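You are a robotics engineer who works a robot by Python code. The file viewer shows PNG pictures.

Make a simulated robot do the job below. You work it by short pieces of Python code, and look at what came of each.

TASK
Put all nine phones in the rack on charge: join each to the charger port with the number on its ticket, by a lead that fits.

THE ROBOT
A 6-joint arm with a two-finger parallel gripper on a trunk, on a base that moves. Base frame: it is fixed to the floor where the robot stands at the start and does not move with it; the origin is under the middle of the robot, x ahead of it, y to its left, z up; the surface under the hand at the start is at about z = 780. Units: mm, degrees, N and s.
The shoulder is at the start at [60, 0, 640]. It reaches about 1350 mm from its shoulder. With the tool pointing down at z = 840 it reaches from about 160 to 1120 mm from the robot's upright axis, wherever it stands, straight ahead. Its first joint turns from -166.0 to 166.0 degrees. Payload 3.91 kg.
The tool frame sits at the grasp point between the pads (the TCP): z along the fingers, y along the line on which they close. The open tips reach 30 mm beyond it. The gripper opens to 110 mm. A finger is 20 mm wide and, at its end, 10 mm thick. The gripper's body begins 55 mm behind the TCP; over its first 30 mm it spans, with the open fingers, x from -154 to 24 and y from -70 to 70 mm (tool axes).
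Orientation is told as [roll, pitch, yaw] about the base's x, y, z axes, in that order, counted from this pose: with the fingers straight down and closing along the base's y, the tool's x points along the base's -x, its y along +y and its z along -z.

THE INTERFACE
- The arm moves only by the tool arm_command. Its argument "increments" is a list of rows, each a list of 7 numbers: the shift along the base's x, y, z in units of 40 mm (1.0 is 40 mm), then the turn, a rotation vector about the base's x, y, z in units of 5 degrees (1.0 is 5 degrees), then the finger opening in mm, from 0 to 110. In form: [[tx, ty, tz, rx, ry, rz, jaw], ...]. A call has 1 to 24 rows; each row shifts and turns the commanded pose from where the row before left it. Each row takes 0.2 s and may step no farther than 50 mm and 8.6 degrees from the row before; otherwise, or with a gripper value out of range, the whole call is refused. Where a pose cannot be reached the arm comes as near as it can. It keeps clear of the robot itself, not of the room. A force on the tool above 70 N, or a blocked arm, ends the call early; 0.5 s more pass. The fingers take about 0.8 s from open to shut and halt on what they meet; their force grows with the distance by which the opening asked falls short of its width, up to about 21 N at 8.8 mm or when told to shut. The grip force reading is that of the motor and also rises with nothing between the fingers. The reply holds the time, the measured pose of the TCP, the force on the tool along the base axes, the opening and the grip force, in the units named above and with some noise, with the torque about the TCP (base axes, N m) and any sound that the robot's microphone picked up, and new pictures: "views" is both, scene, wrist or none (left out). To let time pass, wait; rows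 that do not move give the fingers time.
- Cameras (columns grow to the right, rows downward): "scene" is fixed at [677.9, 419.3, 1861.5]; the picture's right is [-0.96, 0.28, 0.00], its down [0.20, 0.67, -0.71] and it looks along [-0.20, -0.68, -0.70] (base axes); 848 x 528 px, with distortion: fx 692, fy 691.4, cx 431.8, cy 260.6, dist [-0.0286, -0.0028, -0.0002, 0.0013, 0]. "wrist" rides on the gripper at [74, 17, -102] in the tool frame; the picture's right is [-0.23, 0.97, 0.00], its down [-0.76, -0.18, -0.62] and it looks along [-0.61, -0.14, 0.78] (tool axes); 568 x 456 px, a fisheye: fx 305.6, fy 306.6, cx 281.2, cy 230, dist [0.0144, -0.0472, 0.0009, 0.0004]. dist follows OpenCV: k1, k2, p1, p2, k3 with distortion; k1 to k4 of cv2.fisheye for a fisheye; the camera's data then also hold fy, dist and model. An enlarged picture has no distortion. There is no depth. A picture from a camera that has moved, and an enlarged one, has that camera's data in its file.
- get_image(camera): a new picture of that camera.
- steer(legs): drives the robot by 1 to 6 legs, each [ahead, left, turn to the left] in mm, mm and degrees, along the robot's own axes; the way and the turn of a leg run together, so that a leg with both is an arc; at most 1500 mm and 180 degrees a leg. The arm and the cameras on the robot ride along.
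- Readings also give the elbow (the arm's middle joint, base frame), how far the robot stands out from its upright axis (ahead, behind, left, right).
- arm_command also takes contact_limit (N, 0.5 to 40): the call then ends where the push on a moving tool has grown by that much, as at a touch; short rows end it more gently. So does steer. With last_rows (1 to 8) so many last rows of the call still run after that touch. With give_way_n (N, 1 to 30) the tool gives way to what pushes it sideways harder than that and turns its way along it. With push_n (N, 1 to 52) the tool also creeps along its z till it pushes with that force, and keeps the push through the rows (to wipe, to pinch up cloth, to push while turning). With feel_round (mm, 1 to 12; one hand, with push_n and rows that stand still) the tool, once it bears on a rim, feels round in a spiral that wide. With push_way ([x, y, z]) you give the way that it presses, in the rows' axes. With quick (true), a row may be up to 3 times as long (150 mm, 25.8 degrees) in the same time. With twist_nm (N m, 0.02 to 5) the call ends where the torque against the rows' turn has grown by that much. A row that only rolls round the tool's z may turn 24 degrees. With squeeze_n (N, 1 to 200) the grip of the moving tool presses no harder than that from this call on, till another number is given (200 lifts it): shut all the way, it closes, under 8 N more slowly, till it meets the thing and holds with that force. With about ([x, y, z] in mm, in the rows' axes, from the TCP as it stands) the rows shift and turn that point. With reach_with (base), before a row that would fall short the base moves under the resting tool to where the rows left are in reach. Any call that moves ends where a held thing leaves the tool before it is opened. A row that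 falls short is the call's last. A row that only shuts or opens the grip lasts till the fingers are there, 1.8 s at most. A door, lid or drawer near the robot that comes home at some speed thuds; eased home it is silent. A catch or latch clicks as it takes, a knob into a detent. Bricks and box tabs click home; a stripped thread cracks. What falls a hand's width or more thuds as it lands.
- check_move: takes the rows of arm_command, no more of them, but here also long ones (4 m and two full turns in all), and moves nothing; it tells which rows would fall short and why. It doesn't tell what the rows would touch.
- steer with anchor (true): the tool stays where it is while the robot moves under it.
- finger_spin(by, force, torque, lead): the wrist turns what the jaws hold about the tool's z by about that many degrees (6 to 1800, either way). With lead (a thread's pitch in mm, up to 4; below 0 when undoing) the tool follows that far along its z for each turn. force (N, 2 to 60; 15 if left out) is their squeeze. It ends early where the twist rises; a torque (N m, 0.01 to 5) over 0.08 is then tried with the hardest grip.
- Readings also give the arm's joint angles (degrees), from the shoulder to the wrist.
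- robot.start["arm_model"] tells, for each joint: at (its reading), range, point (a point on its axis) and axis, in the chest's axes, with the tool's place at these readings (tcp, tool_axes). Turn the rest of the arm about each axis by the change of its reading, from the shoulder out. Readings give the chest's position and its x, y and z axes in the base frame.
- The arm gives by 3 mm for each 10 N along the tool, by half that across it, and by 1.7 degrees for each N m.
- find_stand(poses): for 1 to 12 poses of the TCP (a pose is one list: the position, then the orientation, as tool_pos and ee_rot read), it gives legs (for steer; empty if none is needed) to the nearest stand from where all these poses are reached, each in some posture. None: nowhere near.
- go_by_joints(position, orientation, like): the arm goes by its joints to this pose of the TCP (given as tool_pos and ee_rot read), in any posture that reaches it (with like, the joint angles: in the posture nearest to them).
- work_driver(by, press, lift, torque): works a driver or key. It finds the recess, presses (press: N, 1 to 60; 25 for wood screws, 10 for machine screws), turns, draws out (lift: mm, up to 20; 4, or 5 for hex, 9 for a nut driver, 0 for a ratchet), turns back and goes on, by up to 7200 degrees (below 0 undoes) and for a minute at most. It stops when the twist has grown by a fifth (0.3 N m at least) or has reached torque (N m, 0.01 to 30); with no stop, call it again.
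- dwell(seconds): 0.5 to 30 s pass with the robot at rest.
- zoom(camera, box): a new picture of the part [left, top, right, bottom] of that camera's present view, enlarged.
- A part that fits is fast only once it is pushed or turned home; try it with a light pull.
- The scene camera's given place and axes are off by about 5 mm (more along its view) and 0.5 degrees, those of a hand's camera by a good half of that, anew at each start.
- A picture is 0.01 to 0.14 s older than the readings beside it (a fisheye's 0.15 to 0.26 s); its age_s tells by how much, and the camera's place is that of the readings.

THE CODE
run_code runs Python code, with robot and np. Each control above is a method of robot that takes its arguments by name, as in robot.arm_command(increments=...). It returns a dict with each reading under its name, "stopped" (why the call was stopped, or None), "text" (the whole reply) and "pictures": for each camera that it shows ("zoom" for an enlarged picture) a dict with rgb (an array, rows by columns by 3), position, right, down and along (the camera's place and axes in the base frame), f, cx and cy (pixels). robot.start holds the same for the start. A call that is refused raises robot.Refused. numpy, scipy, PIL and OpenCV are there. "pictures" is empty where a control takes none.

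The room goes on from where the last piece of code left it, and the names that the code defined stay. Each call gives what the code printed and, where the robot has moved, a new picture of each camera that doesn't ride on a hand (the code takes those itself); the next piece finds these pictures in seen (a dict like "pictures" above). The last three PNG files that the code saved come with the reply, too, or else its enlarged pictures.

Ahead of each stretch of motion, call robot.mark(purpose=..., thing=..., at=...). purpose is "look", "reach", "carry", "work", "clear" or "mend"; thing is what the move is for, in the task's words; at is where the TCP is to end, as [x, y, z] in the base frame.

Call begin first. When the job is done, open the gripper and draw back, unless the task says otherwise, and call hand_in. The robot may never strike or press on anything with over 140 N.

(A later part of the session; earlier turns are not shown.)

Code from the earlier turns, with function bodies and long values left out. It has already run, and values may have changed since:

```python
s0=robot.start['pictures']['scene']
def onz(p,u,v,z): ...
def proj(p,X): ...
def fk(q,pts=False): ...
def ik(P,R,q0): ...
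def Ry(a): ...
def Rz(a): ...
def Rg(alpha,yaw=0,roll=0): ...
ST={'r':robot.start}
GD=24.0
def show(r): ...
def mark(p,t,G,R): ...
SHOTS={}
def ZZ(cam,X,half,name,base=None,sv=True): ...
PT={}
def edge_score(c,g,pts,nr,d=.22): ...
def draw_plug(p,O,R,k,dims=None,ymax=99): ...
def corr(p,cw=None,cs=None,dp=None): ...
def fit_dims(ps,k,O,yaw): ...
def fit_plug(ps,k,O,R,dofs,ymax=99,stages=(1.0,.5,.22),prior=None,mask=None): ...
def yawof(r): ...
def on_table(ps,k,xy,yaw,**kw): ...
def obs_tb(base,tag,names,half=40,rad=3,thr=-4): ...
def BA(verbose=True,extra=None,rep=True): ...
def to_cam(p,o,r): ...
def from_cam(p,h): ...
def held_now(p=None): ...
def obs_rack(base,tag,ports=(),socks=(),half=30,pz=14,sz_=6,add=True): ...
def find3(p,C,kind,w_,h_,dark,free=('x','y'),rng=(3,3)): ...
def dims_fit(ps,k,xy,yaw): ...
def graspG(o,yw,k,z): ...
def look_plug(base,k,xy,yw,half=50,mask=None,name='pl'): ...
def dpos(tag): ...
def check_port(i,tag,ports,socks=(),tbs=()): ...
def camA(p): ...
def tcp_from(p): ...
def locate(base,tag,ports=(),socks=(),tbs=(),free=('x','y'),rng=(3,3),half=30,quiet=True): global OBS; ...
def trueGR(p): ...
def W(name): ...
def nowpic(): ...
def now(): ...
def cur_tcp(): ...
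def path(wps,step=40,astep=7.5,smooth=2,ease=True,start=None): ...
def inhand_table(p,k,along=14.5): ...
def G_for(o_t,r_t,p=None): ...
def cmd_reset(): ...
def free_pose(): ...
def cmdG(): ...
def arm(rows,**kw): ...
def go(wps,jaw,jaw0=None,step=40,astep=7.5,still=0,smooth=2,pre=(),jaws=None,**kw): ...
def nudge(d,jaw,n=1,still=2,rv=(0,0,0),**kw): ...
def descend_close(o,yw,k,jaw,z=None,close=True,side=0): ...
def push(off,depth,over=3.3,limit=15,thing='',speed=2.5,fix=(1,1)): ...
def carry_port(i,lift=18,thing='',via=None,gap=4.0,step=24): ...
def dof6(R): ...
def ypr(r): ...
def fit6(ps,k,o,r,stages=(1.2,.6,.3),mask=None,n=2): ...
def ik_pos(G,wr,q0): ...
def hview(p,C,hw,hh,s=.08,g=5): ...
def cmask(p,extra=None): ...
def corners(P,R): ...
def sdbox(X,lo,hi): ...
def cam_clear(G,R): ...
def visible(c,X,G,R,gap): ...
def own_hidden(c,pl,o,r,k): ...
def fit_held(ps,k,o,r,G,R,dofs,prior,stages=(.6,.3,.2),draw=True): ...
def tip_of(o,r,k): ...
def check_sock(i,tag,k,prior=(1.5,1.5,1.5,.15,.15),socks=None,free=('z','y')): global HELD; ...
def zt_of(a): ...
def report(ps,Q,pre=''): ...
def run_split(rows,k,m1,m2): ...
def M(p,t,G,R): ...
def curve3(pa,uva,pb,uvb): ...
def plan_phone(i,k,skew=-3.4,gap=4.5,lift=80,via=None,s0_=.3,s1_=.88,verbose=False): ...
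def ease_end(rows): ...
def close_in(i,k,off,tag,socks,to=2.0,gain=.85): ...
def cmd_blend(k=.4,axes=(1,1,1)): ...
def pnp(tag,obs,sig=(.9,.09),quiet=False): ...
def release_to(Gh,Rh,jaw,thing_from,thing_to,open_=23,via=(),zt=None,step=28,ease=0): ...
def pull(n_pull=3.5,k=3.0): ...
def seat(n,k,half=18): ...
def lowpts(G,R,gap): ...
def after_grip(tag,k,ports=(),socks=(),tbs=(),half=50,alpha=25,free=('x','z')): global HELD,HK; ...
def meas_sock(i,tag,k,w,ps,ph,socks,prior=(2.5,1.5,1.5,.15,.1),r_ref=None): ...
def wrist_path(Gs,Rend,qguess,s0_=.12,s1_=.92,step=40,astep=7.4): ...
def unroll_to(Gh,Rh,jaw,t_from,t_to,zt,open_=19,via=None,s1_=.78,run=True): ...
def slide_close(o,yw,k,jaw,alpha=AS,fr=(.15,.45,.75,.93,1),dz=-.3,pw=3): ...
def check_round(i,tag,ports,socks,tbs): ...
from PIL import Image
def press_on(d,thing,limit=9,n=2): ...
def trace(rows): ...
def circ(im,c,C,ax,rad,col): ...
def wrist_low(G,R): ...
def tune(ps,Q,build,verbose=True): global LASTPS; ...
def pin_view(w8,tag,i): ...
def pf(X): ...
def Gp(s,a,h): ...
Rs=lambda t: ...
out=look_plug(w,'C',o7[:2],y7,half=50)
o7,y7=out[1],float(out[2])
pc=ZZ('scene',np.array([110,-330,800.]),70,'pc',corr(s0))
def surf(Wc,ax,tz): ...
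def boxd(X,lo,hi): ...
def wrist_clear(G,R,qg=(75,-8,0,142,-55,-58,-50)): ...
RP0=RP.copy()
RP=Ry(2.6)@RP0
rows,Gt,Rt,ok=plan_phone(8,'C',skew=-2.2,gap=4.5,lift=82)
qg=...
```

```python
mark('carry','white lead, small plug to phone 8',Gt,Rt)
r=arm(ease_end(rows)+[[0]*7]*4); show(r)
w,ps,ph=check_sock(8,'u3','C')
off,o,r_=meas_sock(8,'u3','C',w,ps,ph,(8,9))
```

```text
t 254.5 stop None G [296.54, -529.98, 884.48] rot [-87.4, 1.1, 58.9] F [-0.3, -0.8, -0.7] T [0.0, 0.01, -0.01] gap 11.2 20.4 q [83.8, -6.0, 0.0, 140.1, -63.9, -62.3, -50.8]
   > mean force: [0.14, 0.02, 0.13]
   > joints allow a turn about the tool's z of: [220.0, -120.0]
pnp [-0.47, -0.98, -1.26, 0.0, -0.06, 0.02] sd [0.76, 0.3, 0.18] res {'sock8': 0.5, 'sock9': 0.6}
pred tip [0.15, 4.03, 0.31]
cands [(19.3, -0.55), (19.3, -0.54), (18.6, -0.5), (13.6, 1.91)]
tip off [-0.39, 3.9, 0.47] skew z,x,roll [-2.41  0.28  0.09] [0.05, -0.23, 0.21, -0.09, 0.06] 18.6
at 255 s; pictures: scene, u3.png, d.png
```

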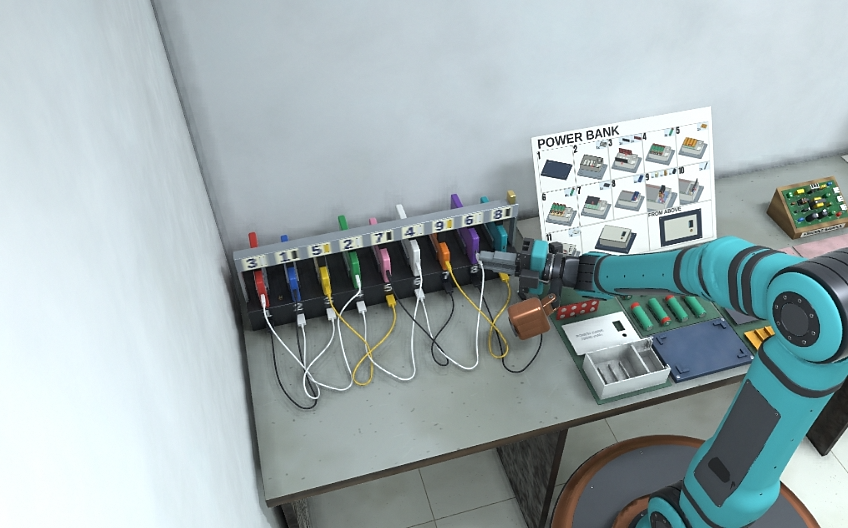

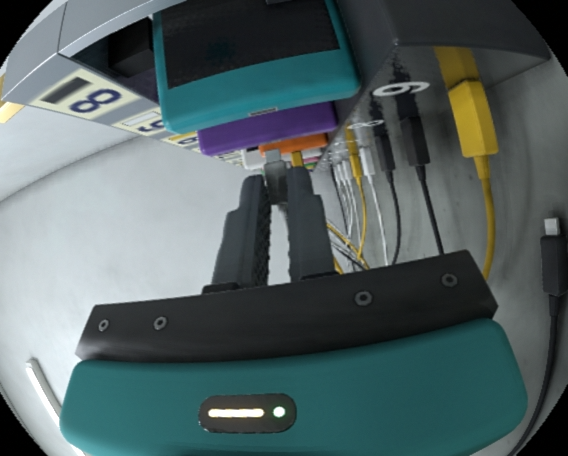

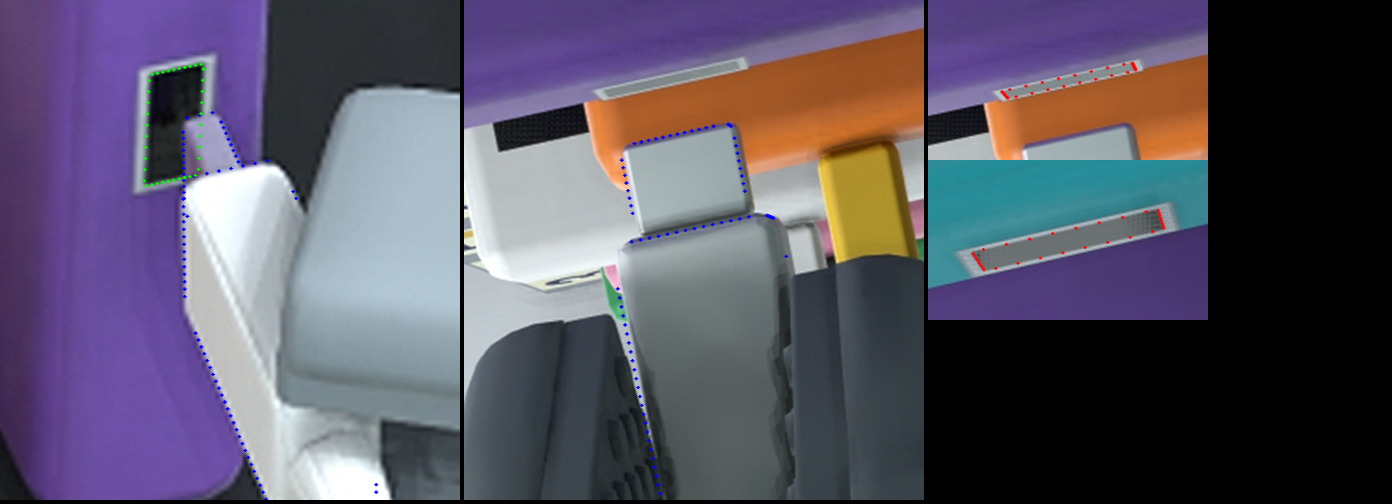

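```python
HELD=to_cam(ph,o,r_)
x=close_in(8,'C',off,'u4',(8,9),to=1.8,gain=.85)
pb=ZZ('scene',np.array([130,-410,830.]),45,'pb',corr(s0))
```

```text
t 255.6 stop None G [295.34, -531.48, 881.98] rot [-87.4, 1.1, 58.9] F [0.9, 0.0, -0.3] T [-0.01, -0.02, 0.01] gap 11.2 20.7 q [83.9, -5.7, 0.0, 140.0, -63.9, -62.5, -51.1]
   > mean force: [-0.14, 0.25, -0.11]
   > joints allow a turn about the tool's z of: [220.0, -120.0]
   moved [1.5, -2.81, -1.87]
pnp [-0.05, 0.01, 0.56, -0.0, -0.01, -0.0] sd [0.87, 0.27, 0.19] res {'sock9': 0.0}
pred tip [1.01, 1.08, -0.83]
cands [(18.8, -1.77), (18.7, -1.76), (18.6, -1.74), (12.9, 0.35)]
tip off [-0.73, 1.6, -1.26] skew z,x,roll [-2.65  0.13  0.06] [0.01, 0.26, -0.3, -0.02, -0.07] 18.7
at 256 s; pictures: scene, u4.png, d.png, pb.png
```

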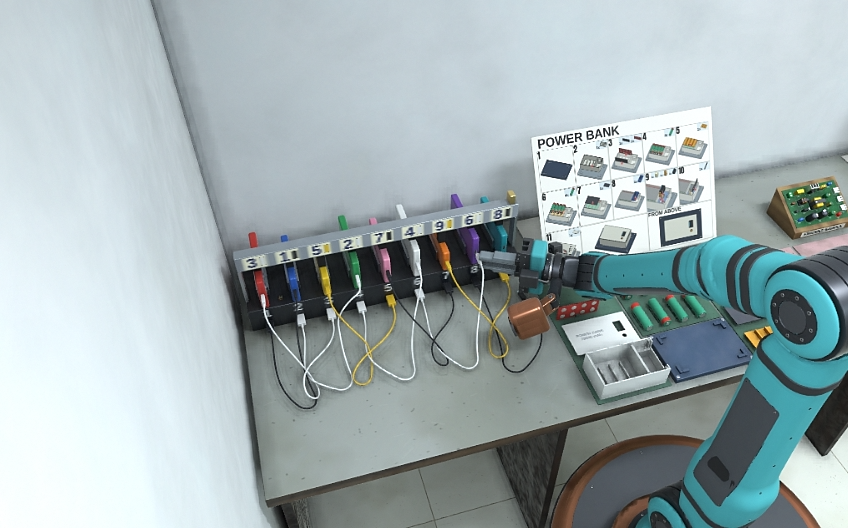

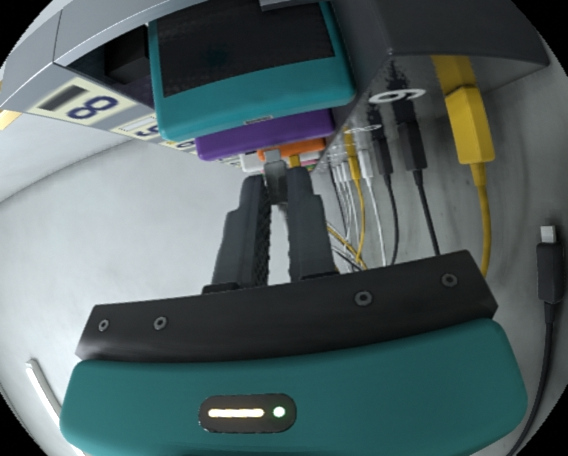

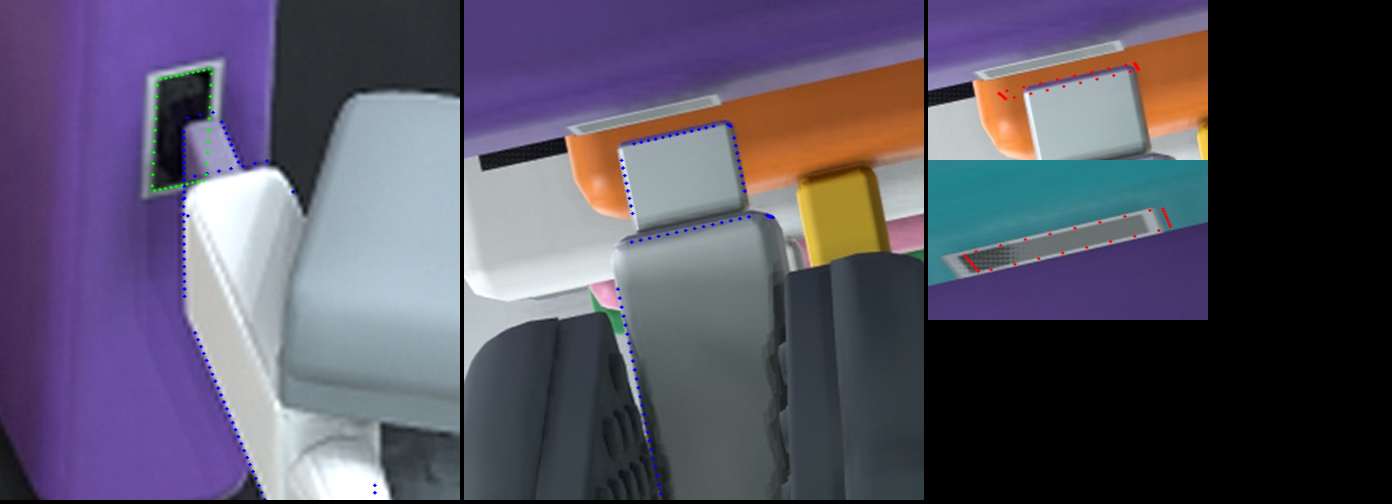

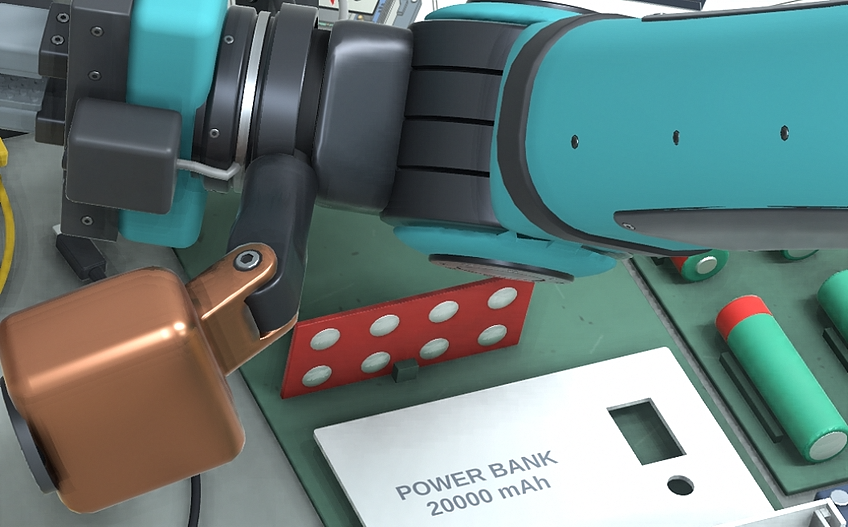

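```python
push(np.array([-0.5,1.7,-1.2]),6.7,over=3.2,limit=14,thing='white lead, small plug into phone 8')
```

```text
t 257.6 stop None G [296.22, -539.84, 883.89] rot [-87.2, 1.0, 59.5] F [0.1, 7.7, -2.5] T [0.05, 0.08, 0.22] gap 11.2 21.1 q [84.2, -4.8, 0.0, 138.8, -64.8, -62.7, -50.3]
   > mean force: [-0.49, 8.51, -2.22]
   > joints allow a turn about the tool's z of: [220.0, -120.0]
   > heard: snap
   went [1.55, -9.11, 2.42] needed 8.4
at 258 s; pictures: scene
```

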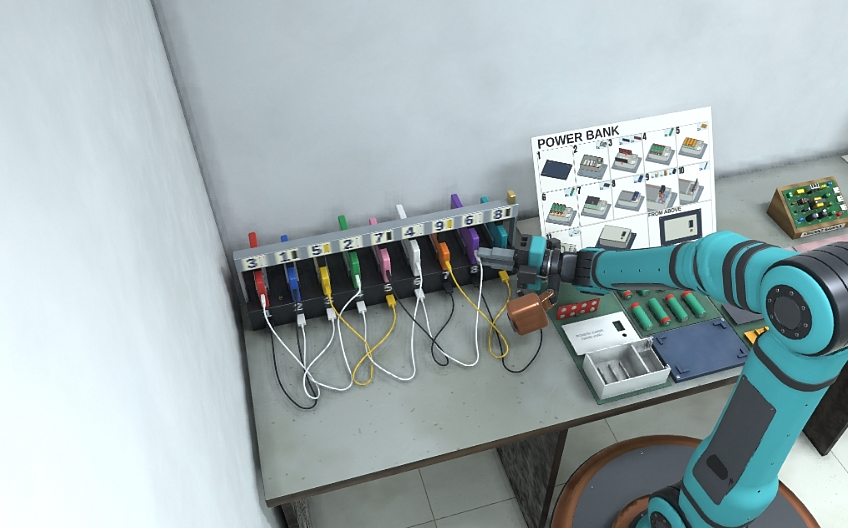

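```python
pull(2.5,2.8)
w=W('u5')
# last plug from the earlier scene zoom (t1 at port 9) and the wrist view u2
p9s=SHOTS['t1']; print(p9s.get('tag'))
r9=on_table([p9s],'L',(229,-497),25); print(r9[:3])
im=draw_plug(p9s,r9[0],Rz(r9[1]),'L'); Image.fromarray(im[110:260,480:660]).resize((900,750),Image.LANCZOS).save('d.png')
c=corr(pc)
def vert(c,b,t,z0=781.):
    B=onz(c,b[0],b[1],z0); zs=np.arange(781,880,0.5)
    d=[np.linalg.norm(np.ravel(proj(c,np.r_[B[:2],z_]))-t) for z_ in zs]; return np.round(B,1), zs[int(np.argmin(d))], round(min(d),1)
print('case',vert(c,(339,388),(349,335)),vert(c,(407,508),(421,453)),vert(c,(649,447),(669,392)))
print('lid top corners by z',[[np.round(onz(c,u,v,z_)).tolist() for z_ in (783,790)] for u,v in [(261,231),(486,178),(322,341)]])
print('mat corner',np.round(onz(c,397,526,781)))
pl=ZZ('scene',np.array([178,-340,785.]),22,'pl',corr(s0)); pl['tag']='pl'
```

```text
t 258.7 stop None G [296.43, -539.57, 883.81] rot [-87.5, 1.0, 58.6] F [1.4, -6.2, 0.8] T [0.02, 0.03, -0.17] gap 11.2 21.1 q [83.9, -5.2, 0.0, 139.2, -63.6, -62.2, -51.0]
   > mean force: [1.17, -6.14, 0.23]
   > joints allow a turn about the tool's z of: [220.0, -120.0]
   moved [1.16, 0.47, 0.39]
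t1
(array([ 222.1 , -497.99,  782.09]), np.float64(7.1208243174094505), np.float32(7.2179885))
case (array([ 178.4, -279.6,  781. ]), np.float64(824.0), np.float64(2.4)) (array([ 177.8, -203.3,  781. ]), np.float64(826.5), np.float64(1.4)) (array([  45.7, -201.9,  781. ]), np.float64(826.0), np.float64(1.0))
lid top corners by z [[[175.0, -386.0, 783.0], [178.0, -381.0, 790.0]], [[41.0, -386.0, 783.0], [45.0, -381.0, 790.0]], [[175.0, -308.0, 783.0], [178.0, -304.0, 790.0]]]
mat corner [ 187. -195.  781.]
at 259 s; pictures: scene, u5.png, d.png, pl.png
```

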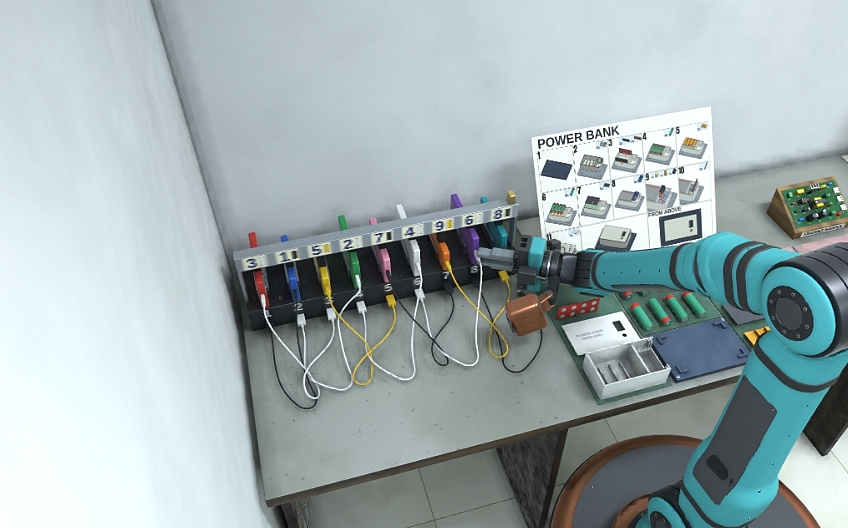

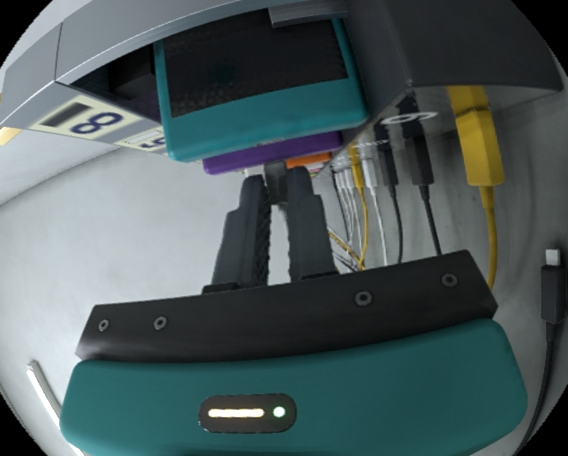

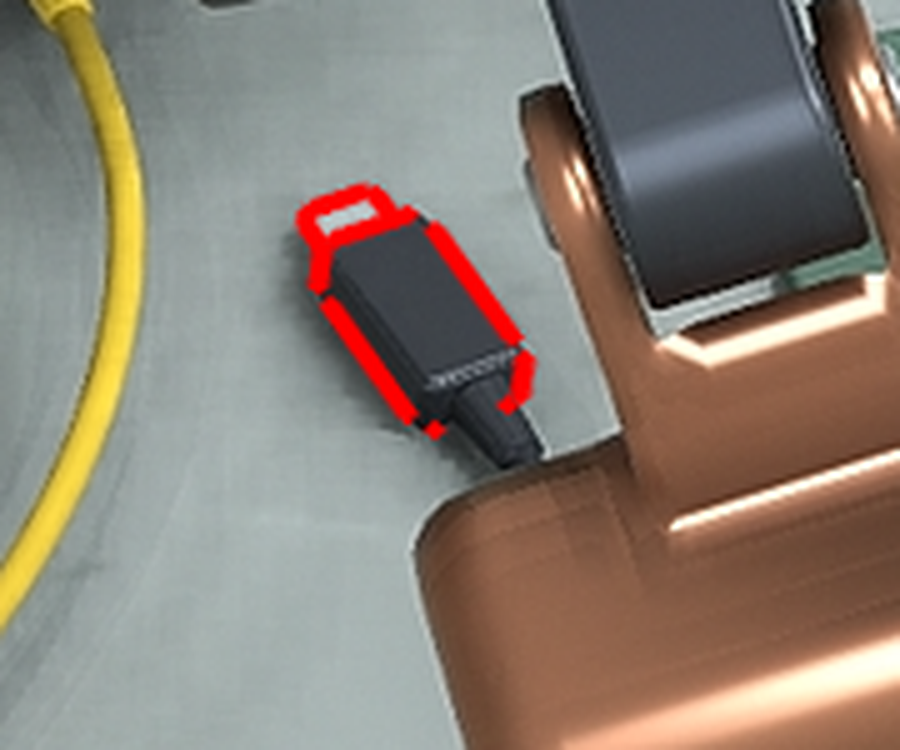

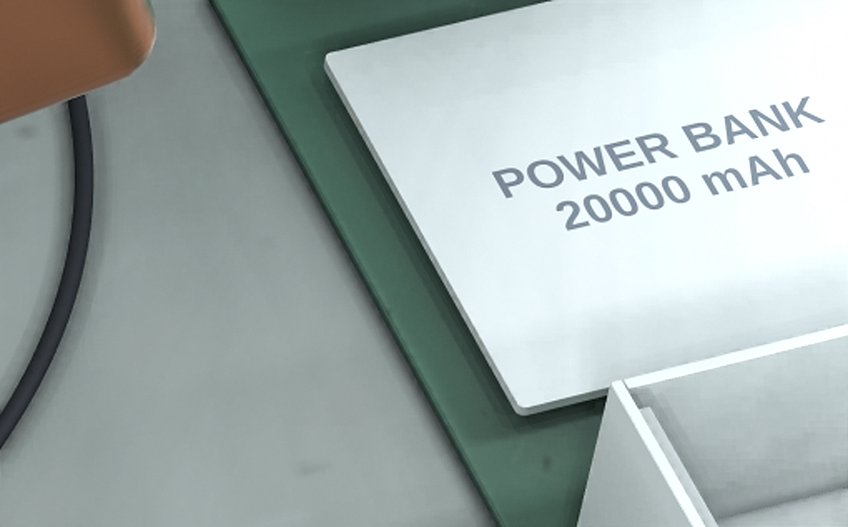

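```python
OBST={'board':((86,-406,770),(181,-398,823)),'lid':((40,-386,770),(179,-300,792)),'case':((44,-281,770),(179,-200,827))}
def hand_pts(G,R):
    P=G-GD*R[:,2]; X=corners(P,R)
    B=np.array([[x,y,z] for x in np.linspace(-24,24,5) for y in np.linspace(-60,60,9) for z in (-55,-75,-100)])
    L_=np.array([np.array([-30,10,-118])*(1-t)+np.array([-95,10,-118])*t+np.array([0,22*np.cos(a),22*np.sin(a)]) for t in np.linspace(0,1,6) for a in np.linspace(0,6.28,10)])
    return np.vstack([X,P+B@R.T,P+L_@R.T])
def hand_clear(G,R):
    X=hand_pts(G,R); return {k:round(float(boxd(X,*v)),1) for k,v in OBST.items()}
o9,y9=r9[0].copy(),float(r9[1])
for al in (29,28):
  for yw in (7,3,0):
    print(al,yw,hand_clear(graspG(o9,yw,'L',zt_of(al)),Rg(al,yw,0)), cam_clear(graspG(o9,yw,'L',zt_of(al)),Rg(al,yw,0)))
Rh=Rg(29,2,0); Gh=graspG(o9,4,'L',803)
x=unroll_to(Gh,Rh,17,'white lead, small plug in phone 8','black lead, small plug for phone 9',zt_of(29),via=[np.array([255,-500,884.])],run=False)
qg=np.array(ST['r']['joint angles'])
for p_,r__ in LASTPS: 
    G_=p_+GD*r__[:,2]; wc=wrist_clear(G_,r__,qg); qg=wc[2]
    print(np.round(G_), wc[:2], hand_clear(G_,r__), cam_clear(G_,r__)['stand'])
```

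```text
29 7 {'board': 32.7, 'lid': 1.9, 'case': 8.4} {'phones': 66.0, 'base': 113.2, 'stand': 95.4}
29 3 {'board': 31.4, 'lid': 7.6, 'case': 6.5} {'phones': 66.6, 'base': 113.8, 'stand': 96.0}
29 0 {'board': 29.8, 'lid': 10.4, 'case': 11.4} {'phones': 67.1, 'base': 114.2, 'stand': 96.5}
28 7 {'board': 33.8, 'lid': 4.0, 'case': 9.0} {'phones': 63.7, 'base': 111.7, 'stand': 92.8}
28 3 {'board': 32.7, 'lid': 10.5, 'case': 7.0} {'phones': 64.4, 'base': 112.3, 'stand': 93.5}
28 0 {'board': 31.2, 'lid': 12.7, 'case': 11.8} {'phones': 64.9, 'base': 112.7, 'stand': 94.0}
rows 18 low [823, 815, 807, 801, 794, 789, 785, 782, 782, 783, 789, 796, 805, 811, 819, 827, 812, 804] cam [29, 50, 70, 88, 106, 123, 138, 149, 158, 156, 152, 147, 140, 131, 121, 108, 85, 76] q [  67.22  -13.92    0.    132.4   -17.45   35.44 -147.  ]
tilt ok [0.0, 0.25, 0.5]
NOT RUN
[ 286. -525.  876.] (9.6, 832.6) {'board': 26.6, 'lid': 57.6, 'case': 69.8} 29.1
[ 278. -519.  877.] (19.5, 840.4) {'board': 17.2, 'lid': 51.8, 'case': 65.4} 50.4
[ 273. -515.  878.] (32.5, 848.9) {'board': 12.9, 'lid': 49.8, 'case': 63.9} 69.5
[ 268. -511.  879.] (39.4, 858.0) {'board': 12.3, 'lid': 49.1, 'case': 62.4} 87.9
[ 264. -507.  881.] (43.9, 866.8) {'board': 15.7, 'lid': 51.2, 'case': 59.9} 106.0
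[ 259. -504.  881.] (49.9, 872.8) {'board': 22.4, 'lid': 53.1, 'case': 56.6} 122.8
[ 255. -501.  880.] (55.7, 878.4) {'board': 24.5, 'lid': 50.3, 'case': 52.8} 137.5
[ 252. -499.  878.] (61.8, 883.6) {'board': 29.2, 'lid': 46.8, 'case': 48.3} 149.3
[ 248. -497.  874.] (67.8, 888.5) {'board': 32.3, 'lid': 41.7, 'case': 42.6} 157.6
[ 245. -495.  870.] (73.6, 893.3) {'board': 35.6, 'lid': 36.1, 'case': 36.5} 162.3
[ 241. -493.  864.] (80.4, 899.3) {'board': 41.3, 'lid': 29.4, 'case': 29.8} 163.8
[ 238. -492.  860.] (86.1, 904.6) {'board': 47.0, 'lid': 23.3, 'case': 26.7} 162.1
[ 235. -490.  855.] (91.5, 909.9) {'board': 48.9, 'lid': 20.4, 'case': 24.3} 157.5
[ 231. -489.  850.] (96.3, 914.8) {'board': 47.1, 'lid': 25.1, 'case': 21.2} 150.2
[ 228. -487.  844.] (100.3, 919.0) {'board': 45.7, 'lid': 34.5, 'case': 16.4} 139.6
[ 224. -485.  837.] (102.3, 921.3) {'board': 44.6, 'lid': 41.6, 'case': 18.9} 126.4
[ 221. -484.  814.] (84.2, 902.9) {'board': 40.4, 'lid': 27.7, 'case': 9.8} 109.8
[ 221. -484.  803.] (75.8, 894.0) {'board': 40.1, 'lid': 21.7, 'case': 7.7} 102.4
at 259 s; pictures: scene
```

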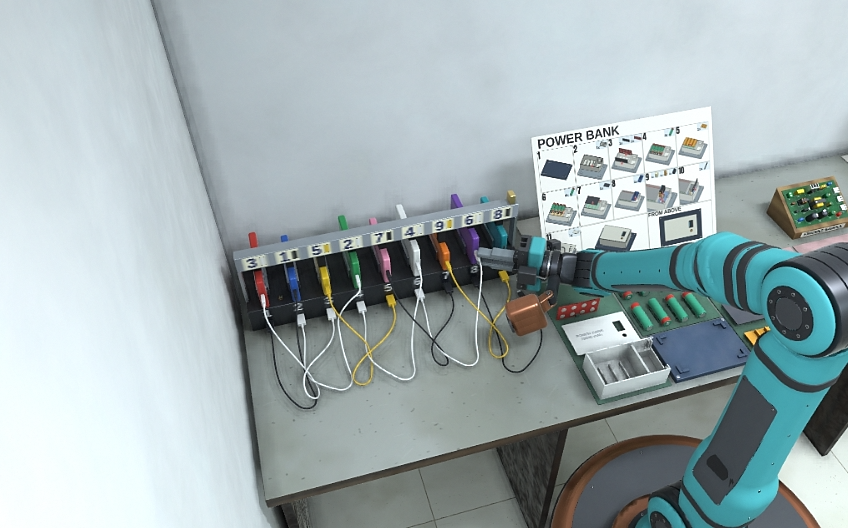

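```python
from scipy.spatial import ConvexHull
BLK=corners(np.zeros(3),np.eye(3))[8:]; EQ=ConvexHull(BLK).equations
def edge_pts(lo,hi):
    xs=np.arange(lo[0],hi[0]+1,3.); ys=np.arange(lo[1],hi[1]+1,3.); zs=np.arange(781,hi[2]+.1,3.)
    P_=[[x,y,hi[2]] for x in xs for y in ys]+[[hi[0],y,z] for y in ys for z in zs]+[[x,lo[1],z] for x in xs for z in zs]
    return np.array(P_)
EP={k:edge_pts(*v) for k,v in OBST.items()}
def blk_clear(G,R):
    P=G-GD*R[:,2]
    return {k:round(float((((X-P)@R)@EQ[:,:3].T+EQ[:,3]).max(1).min()),1) for k,X in EP.items()}
for yw in (3,0,-3): print(yw,blk_clear(graspG(o9,4,'L',789),Rg(29,yw,0)))
Rh=Rg(29,-2,0); Gh=graspG(o9,6,'L',803)
VIA=[np.array([266,-505,900.]),np.array([250,-492,906.]),np.array([236,-486,880.])]
x=unroll_to(Gh,Rh,18,'white lead, small plug in phone 8','black lead, small plug for phone 9',zt_of(29),via=VIA,run=False)
qg=np.array(ST['r']['joint angles'])
for p_,r__ in LASTPS: 
    G_=p_+GD*r__[:,2]; wc=wrist_clear(G_,r__,qg); qg=wc[2]
    print(np.round(G_), wc[:2], hand_clear(G_,r__), blk_clear(G_,r__), cam_clear(G_,r__))
```

```text
3 {'board': 40.5, 'lid': 6.4, 'case': 6.4}
0 {'board': 44.1, 'lid': 9.8, 'case': 10.2}
-3 {'board': 48.2, 'lid': 13.5, 'case': 14.3}
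rows 18 low [823, 820, 816, 813, 810, 807, 805, 803, 802, 803, 806, 811, 819, 824, 830, 834, 813, 804] cam [29, 52, 72, 92, 111, 130, 148, 162, 173, 176, 172, 166, 157, 146, 132, 114, 87, 77] q [  66.28  -13.61    0.    132.15  -20.74   36.8  -140.01]
tilt ok [0.0, 0.25, 0.5, 0.75]
NOT RUN
[ 287. -525.  876.] (9.7, 832.7) {'board': 26.9, 'lid': 57.9, 'case': 70.1} {'board': 50.8, 'lid': 58.3, 'case': 69.9} {'phones': 102.0, 'base': 76.0, 'stand': 28.8}
[ 276. -517.  880.] (21.0, 841.8) {'board': 16.8, 'lid': 52.5, 'case': 63.1} {'board': 56.7, 'lid': 57.2, 'case': 63.0} {'phones': 117.4, 'base': 95.6, 'stand': 51.5}
[ 272. -513.  885.] (37.6, 853.4) {'board': 17.0, 'lid': 53.3, 'case': 62.6} {'board': 63.3, 'lid': 59.0, 'case': 62.6} {'phones': 125.6, 'base': 111.3, 'stand': 72.2}
[ 269. -509.  891.] (48.7, 865.9) {'board': 20.4, 'lid': 57.0, 'case': 63.3} {'board': 68.7, 'lid': 61.6, 'case': 62.9} {'phones': 133.3, 'base': 127.3, 'stand': 91.8}
[ 265. -505.  896.] (56.5, 878.2) {'board': 28.2, 'lid': 62.6, 'case': 62.1} {'board': 72.4, 'lid': 63.4, 'case': 62.0} {'phones': 142.4, 'base': 143.9, 'stand': 111.4}
[ 261. -501.  900.] (65.3, 888.2) {'board': 36.1, 'lid': 64.3, 'case': 59.6} {'board': 73.9, 'lid': 63.8, 'case': 59.3} {'phones': 152.4, 'base': 160.8, 'stand': 130.5}
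[ 256. -497.  902.] (73.3, 895.8) {'board': 41.2, 'lid': 63.1, 'case': 56.0} {'board': 72.8, 'lid': 62.6, 'case': 55.1} {'phones': 162.2, 'base': 176.3, 'stand': 148.0}
[ 252. -494.  901.] (80.6, 902.0) {'board': 45.5, 'lid': 59.4, 'case': 51.4} {'board': 70.5, 'lid': 59.3, 'case': 51.3} {'phones': 170.1, 'base': 189.0, 'stand': 162.3}
[ 247. -491.  899.] (87.4, 907.4) {'board': 48.3, 'lid': 54.7, 'case': 45.8} {'board': 66.2, 'lid': 55.0, 'case': 45.7} {'phones': 175.0, 'base': 198.3, 'stand': 172.8}
[ 243. -489.  894.] (93.1, 911.9) {'board': 52.0, 'lid': 49.5, 'case': 40.4} {'board': 63.9, 'lid': 50.4, 'case': 38.6} {'phones': 175.9, 'base': 203.7, 'stand': 179.0}
[ 240. -488.  886.] (98.3, 916.4) {'board': 56.5, 'lid': 42.5, 'case': 35.3} {'board': 61.9, 'lid': 43.3, 'case': 33.2} {'phones': 172.3, 'base': 205.5, 'stand': 180.7}
[ 237. -487.  880.] (102.9, 920.5) {'board': 59.1, 'lid': 36.8, 'case': 31.3} {'board': 60.6, 'lid': 37.1, 'case': 30.9} {'phones': 166.1, 'base': 204.1, 'stand': 178.3}
[ 234. -486.  872.] (106.9, 924.5) {'board': 58.3, 'lid': 35.3, 'case': 27.6} {'board': 59.5, 'lid': 35.6, 'case': 27.5} {'phones': 157.2, 'base': 200.0, 'stand': 172.3}
[ 231. -485.  864.] (110.0, 927.7) {'board': 57.3, 'lid': 39.1, 'case': 24.5} {'board': 58.2, 'lid': 39.3, 'case': 24.5} {'phones': 145.7, 'base': 193.1, 'stand': 161.9}
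[ 228. -485.  855.] (111.7, 929.6) {'board': 55.5, 'lid': 46.6, 'case': 24.1} {'board': 56.3, 'lid': 45.9, 'case': 24.1} {'phones': 131.6, 'base': 183.1, 'stand': 147.7}
[ 224. -484.  844.] (110.3, 928.2) {'board': 52.8, 'lid': 51.5, 'case': 27.7} {'board': 53.3, 'lid': 51.2, 'case': 27.1} {'phones': 113.6, 'base': 168.4, 'stand': 130.2}
[ 221. -484.  815.] (86.6, 903.8) {'board': 45.6, 'lid': 31.8, 'case': 14.5} {'board': 46.7, 'lid': 32.0, 'case': 14.4} {'phones': 87.3, 'base': 139.2, 'stand': 111.1}
[ 221. -484.  803.] (77.4, 894.0) {'board': 40.9, 'lid': 24.6, 'case': 12.8} {'board': 46.5, 'lid': 24.8, 'case': 12.8} {'phones': 76.7, 'base': 127.1, 'stand': 103.1}
at 259 s; pictures: scene
```

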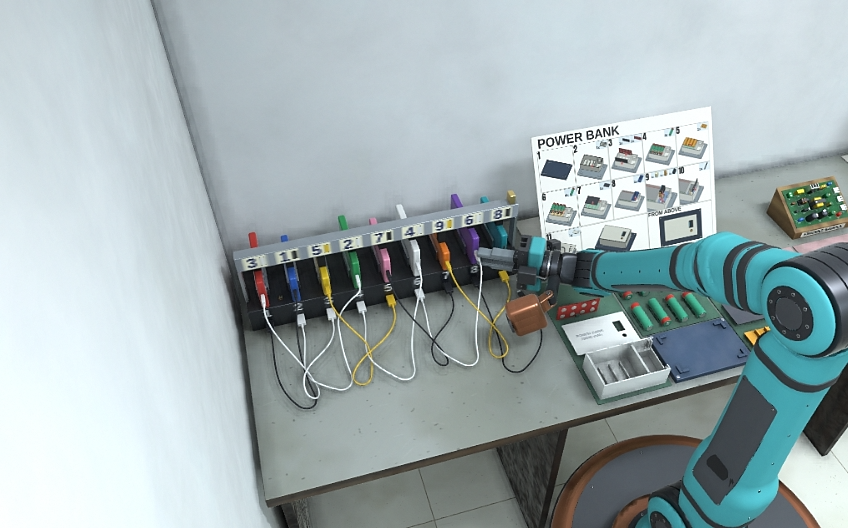

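```python
x=unroll_to(Gh,Rh,18,'white lead, small plug in phone 8','black lead, small plug for phone 9',zt_of(29),via=VIA,run=True)
w=W('v1')
ims=locate(w,'v1',(),(9,),('tb4','tb5'),free=('x','z'))
print(now()[0],cmdG())
out=look_plug(w,'L',o9[:2],y9,half=50)
Image.fromarray(draw_plug(out[0],out[1],Rz(out[2]),'L')).save('d.png')
pc2=ZZ('scene',np.array([200,-340,800.]),50,'pc2',corr(s0))
```

```text
rows 18 low [823, 820, 816, 813, 810, 807, 805, 803, 802, 803, 806, 811, 819, 824, 830, 834, 813, 804] cam [29, 52, 72, 92, 111, 130, 148, 162, 173, 176, 172, 166, 157, 146, 132, 114, 87, 77] q [  66.28  -13.61    0.    132.15  -20.74   36.8  -140.01]
tilt ok [0.0, 0.25, 0.5, 0.75]
t 265.0 stop None G [227.3, -489.49, 808.05] rot [-0.2, 29.0, 88.1] F [-0.2, -0.4, -0.4] T [-0.03, -0.01, -0.01] gap 19.0 0.0 q [66.4, -13.8, 0.0, 132.4, -20.4, 36.4, -140.7]
   > mean force: [-0.09, -0.35, 0.22]
   > joints allow a turn about the tool's z of: [310.0, -30.0]
pnp [-0.21, 0.78, -0.64, 0.03, -0.03, -0.02] sd [0.21, 0.37, 0.33] res {'tb4': 0.4, 'tb5': 0.6, 'sock9': 0.2}
[ 219.56 -483.23  802.92] [ 220.61 -483.77  803.  ]
plug [222.39, -497.89, 782.09] 7.5 7.9
at 265 s; pictures: scene, v1.png, d.png, pc2.png
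```

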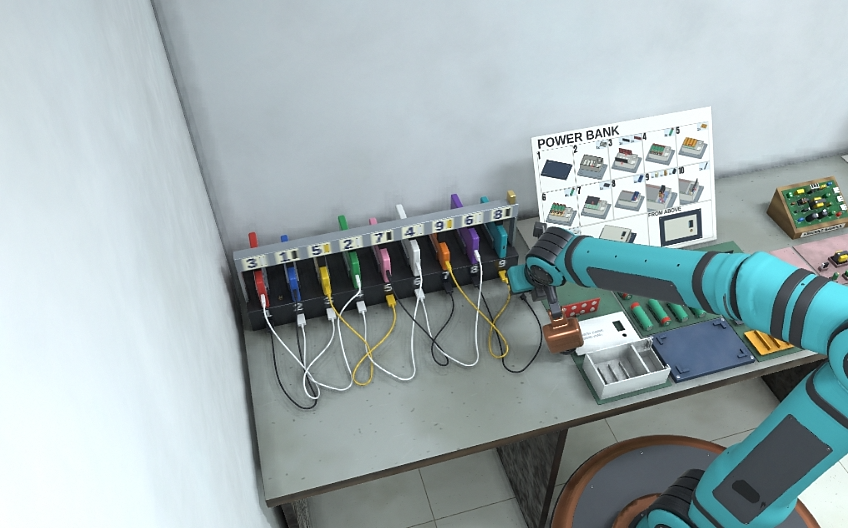

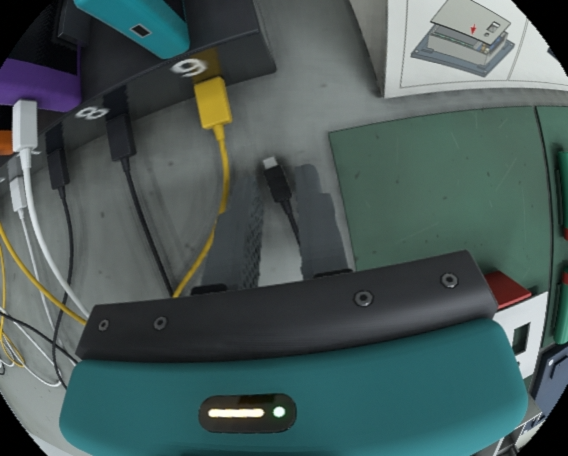

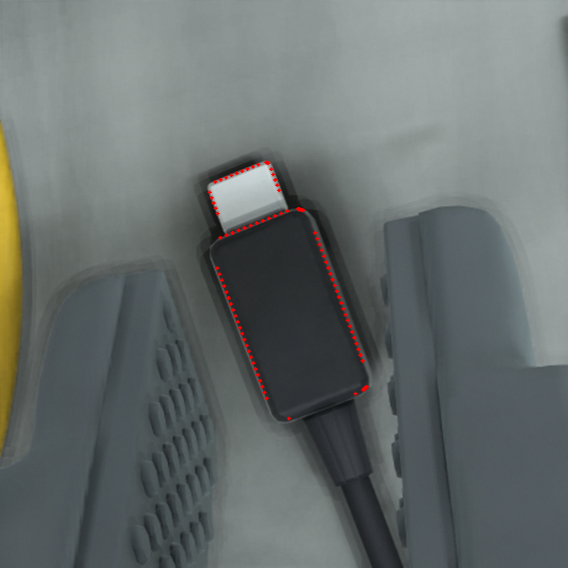

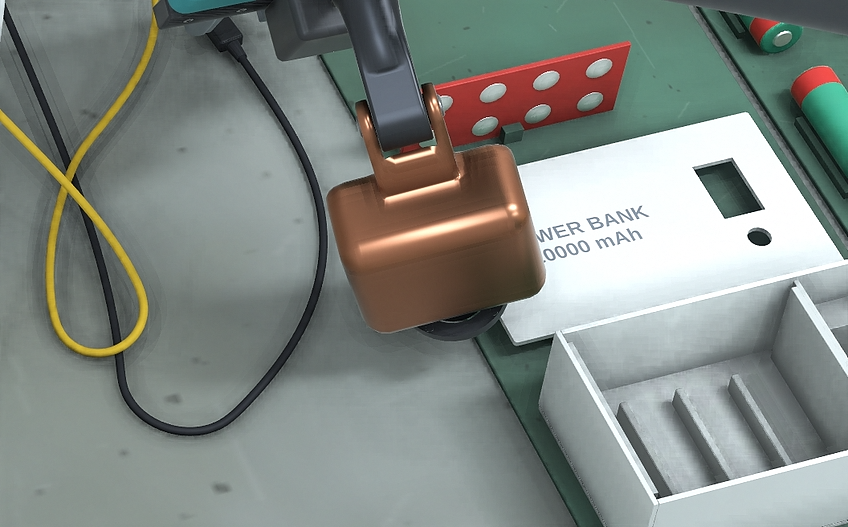

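```python
cmd_blend(0.5)
oo=np.array([220.9,-497.8,782.09])
mark('reach','black lead, small plug for phone 9',graspG(oo,-1,'L',zt_of(29)),Rg(29,-1,0))
slide_close(oo,-1,'L',18,alpha=29.0,fr=(0.3,0.65,0.92,1),dz=-0.4,pw=1)
x=after_grip('v2','L',(),(9,),('tb4','tb5'),half=40,alpha=29)
```

```text
true-cmd [-1.04, 0.53, -0.08] [-0.01, -0.05, 0.11]
t 267.1 stop None G [229.65, -488.97, 794.5] rot [0.2, 29.0, 89.2] F [0.1, 0.1, 0.1] T [-0.03, 0.04, -0.01] gap 9.8 20.7 q [66.4, -13.0, 0.0, 133.4, -20.7, 34.7, -141.0]
   > mean force: [0.23, 0.51, 1.06]
   > joints allow a turn about the tool's z of: [310.0, -30.0]
   off target [1.9, 1.52, 0.85]
pnp [-1.7, -1.14, 0.16, -0.01, 0.01, -0.02] sd [0.48, 0.69, 0.76] res {'sock9': 0.1}
above touch 0.6 Fz 1.06
on table [221.1, -499.03, 782.09] yaw -0.3 tool yaw -0.8 sc 9.5 G-o [0.09, 15.87, 7.02]
HELD [-3.86, -34.6, 156.16]
at 267 s; pictures: scene, v2.png, e.png
```

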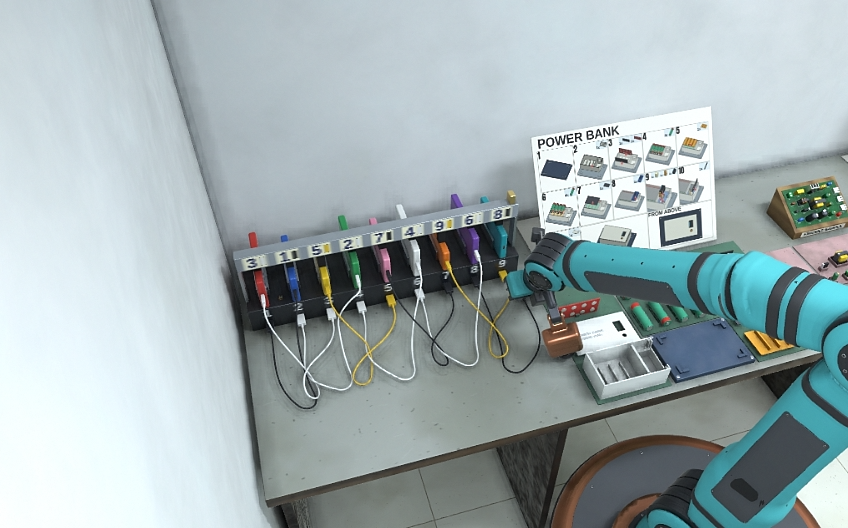

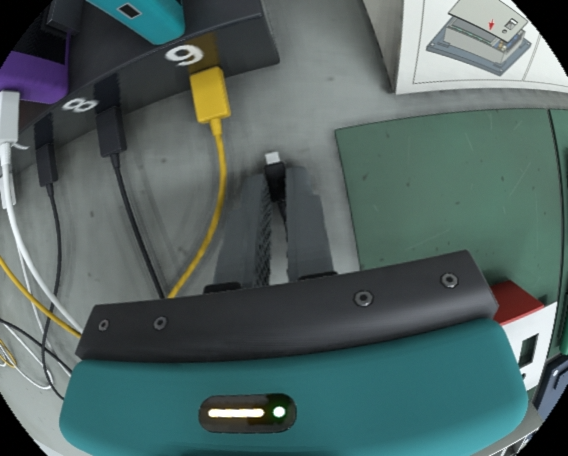

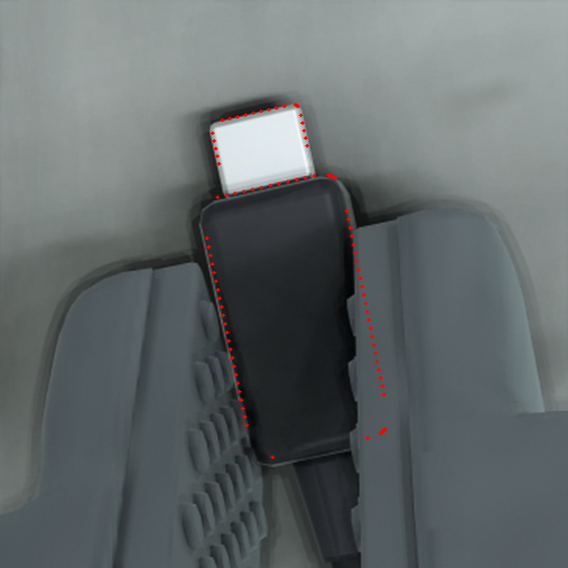

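```python
RP=Ry(2.2)@RP0
def chk(rows):
    qg=np.array(ST['r']['joint angles'])
    for G,R in trace(rows):
        wc=wrist_clear(G,R,qg); qg=wc[2]
        hc=hand_clear(G,R); bc=blk_clear(G,R); cc=cam_clear(G,R)
        print(np.round(G), wc[:2], 'hand',list(hc.values()),'blk',list(bc.values()),'cam',list(cc.values()), np.round(hand_pts(G,R)[:,2].min()), np.round(qg))
rows,Gt,Rt,ok=plan_phone(9,'L',skew=-2.8,gap=4.5,lift=100,via=[np.array([240,-494,905.]),np.array([242,-503,893.])])
print(ok,Gt,len(rows)); chk(rows)
```

```text
rows 19 low [802, 822, 829, 823, 817, 808, 801, 796, 794, 794, 796, 798, 801, 804, 807, 811, 817, 818, 818] cam [81, 105, 127, 143, 157, 168, 177, 181, 176, 168, 155, 139, 123, 106, 90, 74, 56, 33, 23] seated {'phones': 149.0, 'base': 121.1, 'stand': 14.3} q [ 92.42  -5.84   0.   140.71 -69.96 -67.99 -48.89]
every row is in reach
False [ 237.45 -525.97  870.18] 19
[ 221. -484.  805.] (76.3, 893.5) hand [40.5, 20.7, 11.8] blk [45.3, 20.9, 11.6] cam [80.8, 130.6, 107.2] 802.0 [  66.  -14.    0.  133.  -21.   34. -141.]
[ 222. -486.  832.] (98.1, 916.4) hand [45.5, 38.7, 18.1] blk [46.9, 38.5, 17.9] cam [104.9, 158.0, 124.6] 822.0 [  66.  -16.    0.  132.  -21.   34. -141.]
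[ 222. -487.  852.] (109.3, 928.2) hand [49.1, 44.7, 22.1] blk [50.0, 44.4, 22.0] cam [127.0, 179.1, 142.1] 829.0 [  66.  -18.    0.  132.  -22.   31. -138.]
[ 223. -487.  861.] (107.3, 926.2) hand [48.8, 36.2, 19.9] blk [49.9, 35.8, 19.6] cam [143.0, 190.9, 157.7] 823.0 [  67.  -20.    0.  134.  -26.   25. -132.]
[ 223. -488.  869.] (103.8, 922.7) hand [48.4, 27.4, 22.8] blk [49.6, 27.6, 21.5] cam [156.7, 199.8, 169.8] 817.0 [  68.  -21.    0.  136.  -29.   18. -126.]
[ 223. -488.  876.] (99.6, 918.2) hand [48.4, 22.7, 23.1] blk [49.1, 23.2, 23.0] cam [168.1, 206.1, 177.7] 808.0 [  69.  -22.    0.  138.  -33.   11. -119.]
[ 224. -489.  883.] (94.8, 913.3) hand [47.9, 24.0, 24.3] blk [49.2, 24.6, 24.1] cam [176.6, 209.3, 181.5] 801.0 [  70.  -23.    0.  140.  -40.    4. -109.]
[ 227. -490.  889.] (89.1, 907.9) hand [49.5, 29.5, 26.3] blk [50.2, 30.2, 25.9] cam [182.3, 209.3, 180.9] 796.0 [  72.  -24.    0.  142.  -35.   -4. -110.]
[ 230. -491.  894.] (83.9, 903.5) hand [45.9, 34.2, 30.0] blk [51.5, 34.9, 29.7] cam [184.2, 206.2, 176.4] 794.0 [  74.  -23.    0.  143.  -41.  -12. -101.]
[ 233. -492.  898.] (77.8, 898.5) hand [42.4, 37.8, 35.0] blk [53.6, 37.2, 34.9] cam [182.6, 199.7, 167.5] 794.0 [ 77. -23.   0. 144. -45. -19. -94.]
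[ 237. -495.  899.] (70.7, 892.7) hand [38.6, 40.2, 38.9] blk [56.4, 39.3, 38.8] cam [178.1, 190.0, 154.6] 796.0 [ 79. -21.   0. 144. -49. -27. -87.]
[ 239. -497.  898.] (63.4, 886.2) hand [32.7, 41.5, 40.8] blk [57.5, 40.4, 40.6] cam [172.6, 179.0, 139.4] 798.0 [ 81. -20.   0. 144. -53. -34. -80.]
[ 240. -499.  895.] (55.8, 878.0) hand [27.3, 40.4, 39.6] blk [57.2, 39.4, 39.5] cam [167.7, 167.8, 123.1] 801.0 [ 84. -18.   0. 144. -56. -41. -74.]
[ 240. -499.  891.] (47.4, 866.6) hand [19.0, 37.8, 36.1] blk [55.8, 36.9, 36.0] cam [164.0, 157.3, 106.4] 804.0 [ 86. -16.   0. 144. -60. -48. -68.]
[ 239. -500.  885.] (39.1, 855.2) hand [10.5, 35.1, 31.7] blk [53.7, 33.8, 31.1] cam [162.1, 148.3, 90.2] 807.0 [ 88. -14.   0. 144. -63. -54. -62.]
[ 237. -500.  880.] (29.7, 844.3) hand [4.9, 33.1, 28.2] blk [50.9, 31.7, 27.0] cam [161.0, 140.6, 74.2] 811.0 [ 90. -12.   0. 144. -66. -60. -57.]
[ 236. -502.  875.] (19.8, 833.9) hand [3.4, 32.6, 30.4] blk [46.8, 32.0, 29.5] cam [158.6, 133.3, 55.6] 817.0 [ 92. -10.   0. 143. -68. -65. -52.]
[ 237. -516.  871.] (14.3, 826.6) hand [18.2, 32.5, 41.7] blk [33.8, 32.1, 41.0] cam [152.3, 125.0, 32.7] 813.0 [ 92.  -7.   0. 142. -70. -68. -49.]
[ 237. -526.  870.] (17.8, 826.3) hand [19.9, 32.3, 49.3] blk [25.5, 31.9, 49.3] cam [150.0, 122.3, 23.2] 813.0 [ 92.  -6.   0. 141. -70. -68. -49.]
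at 267 s; pictures: scene
```

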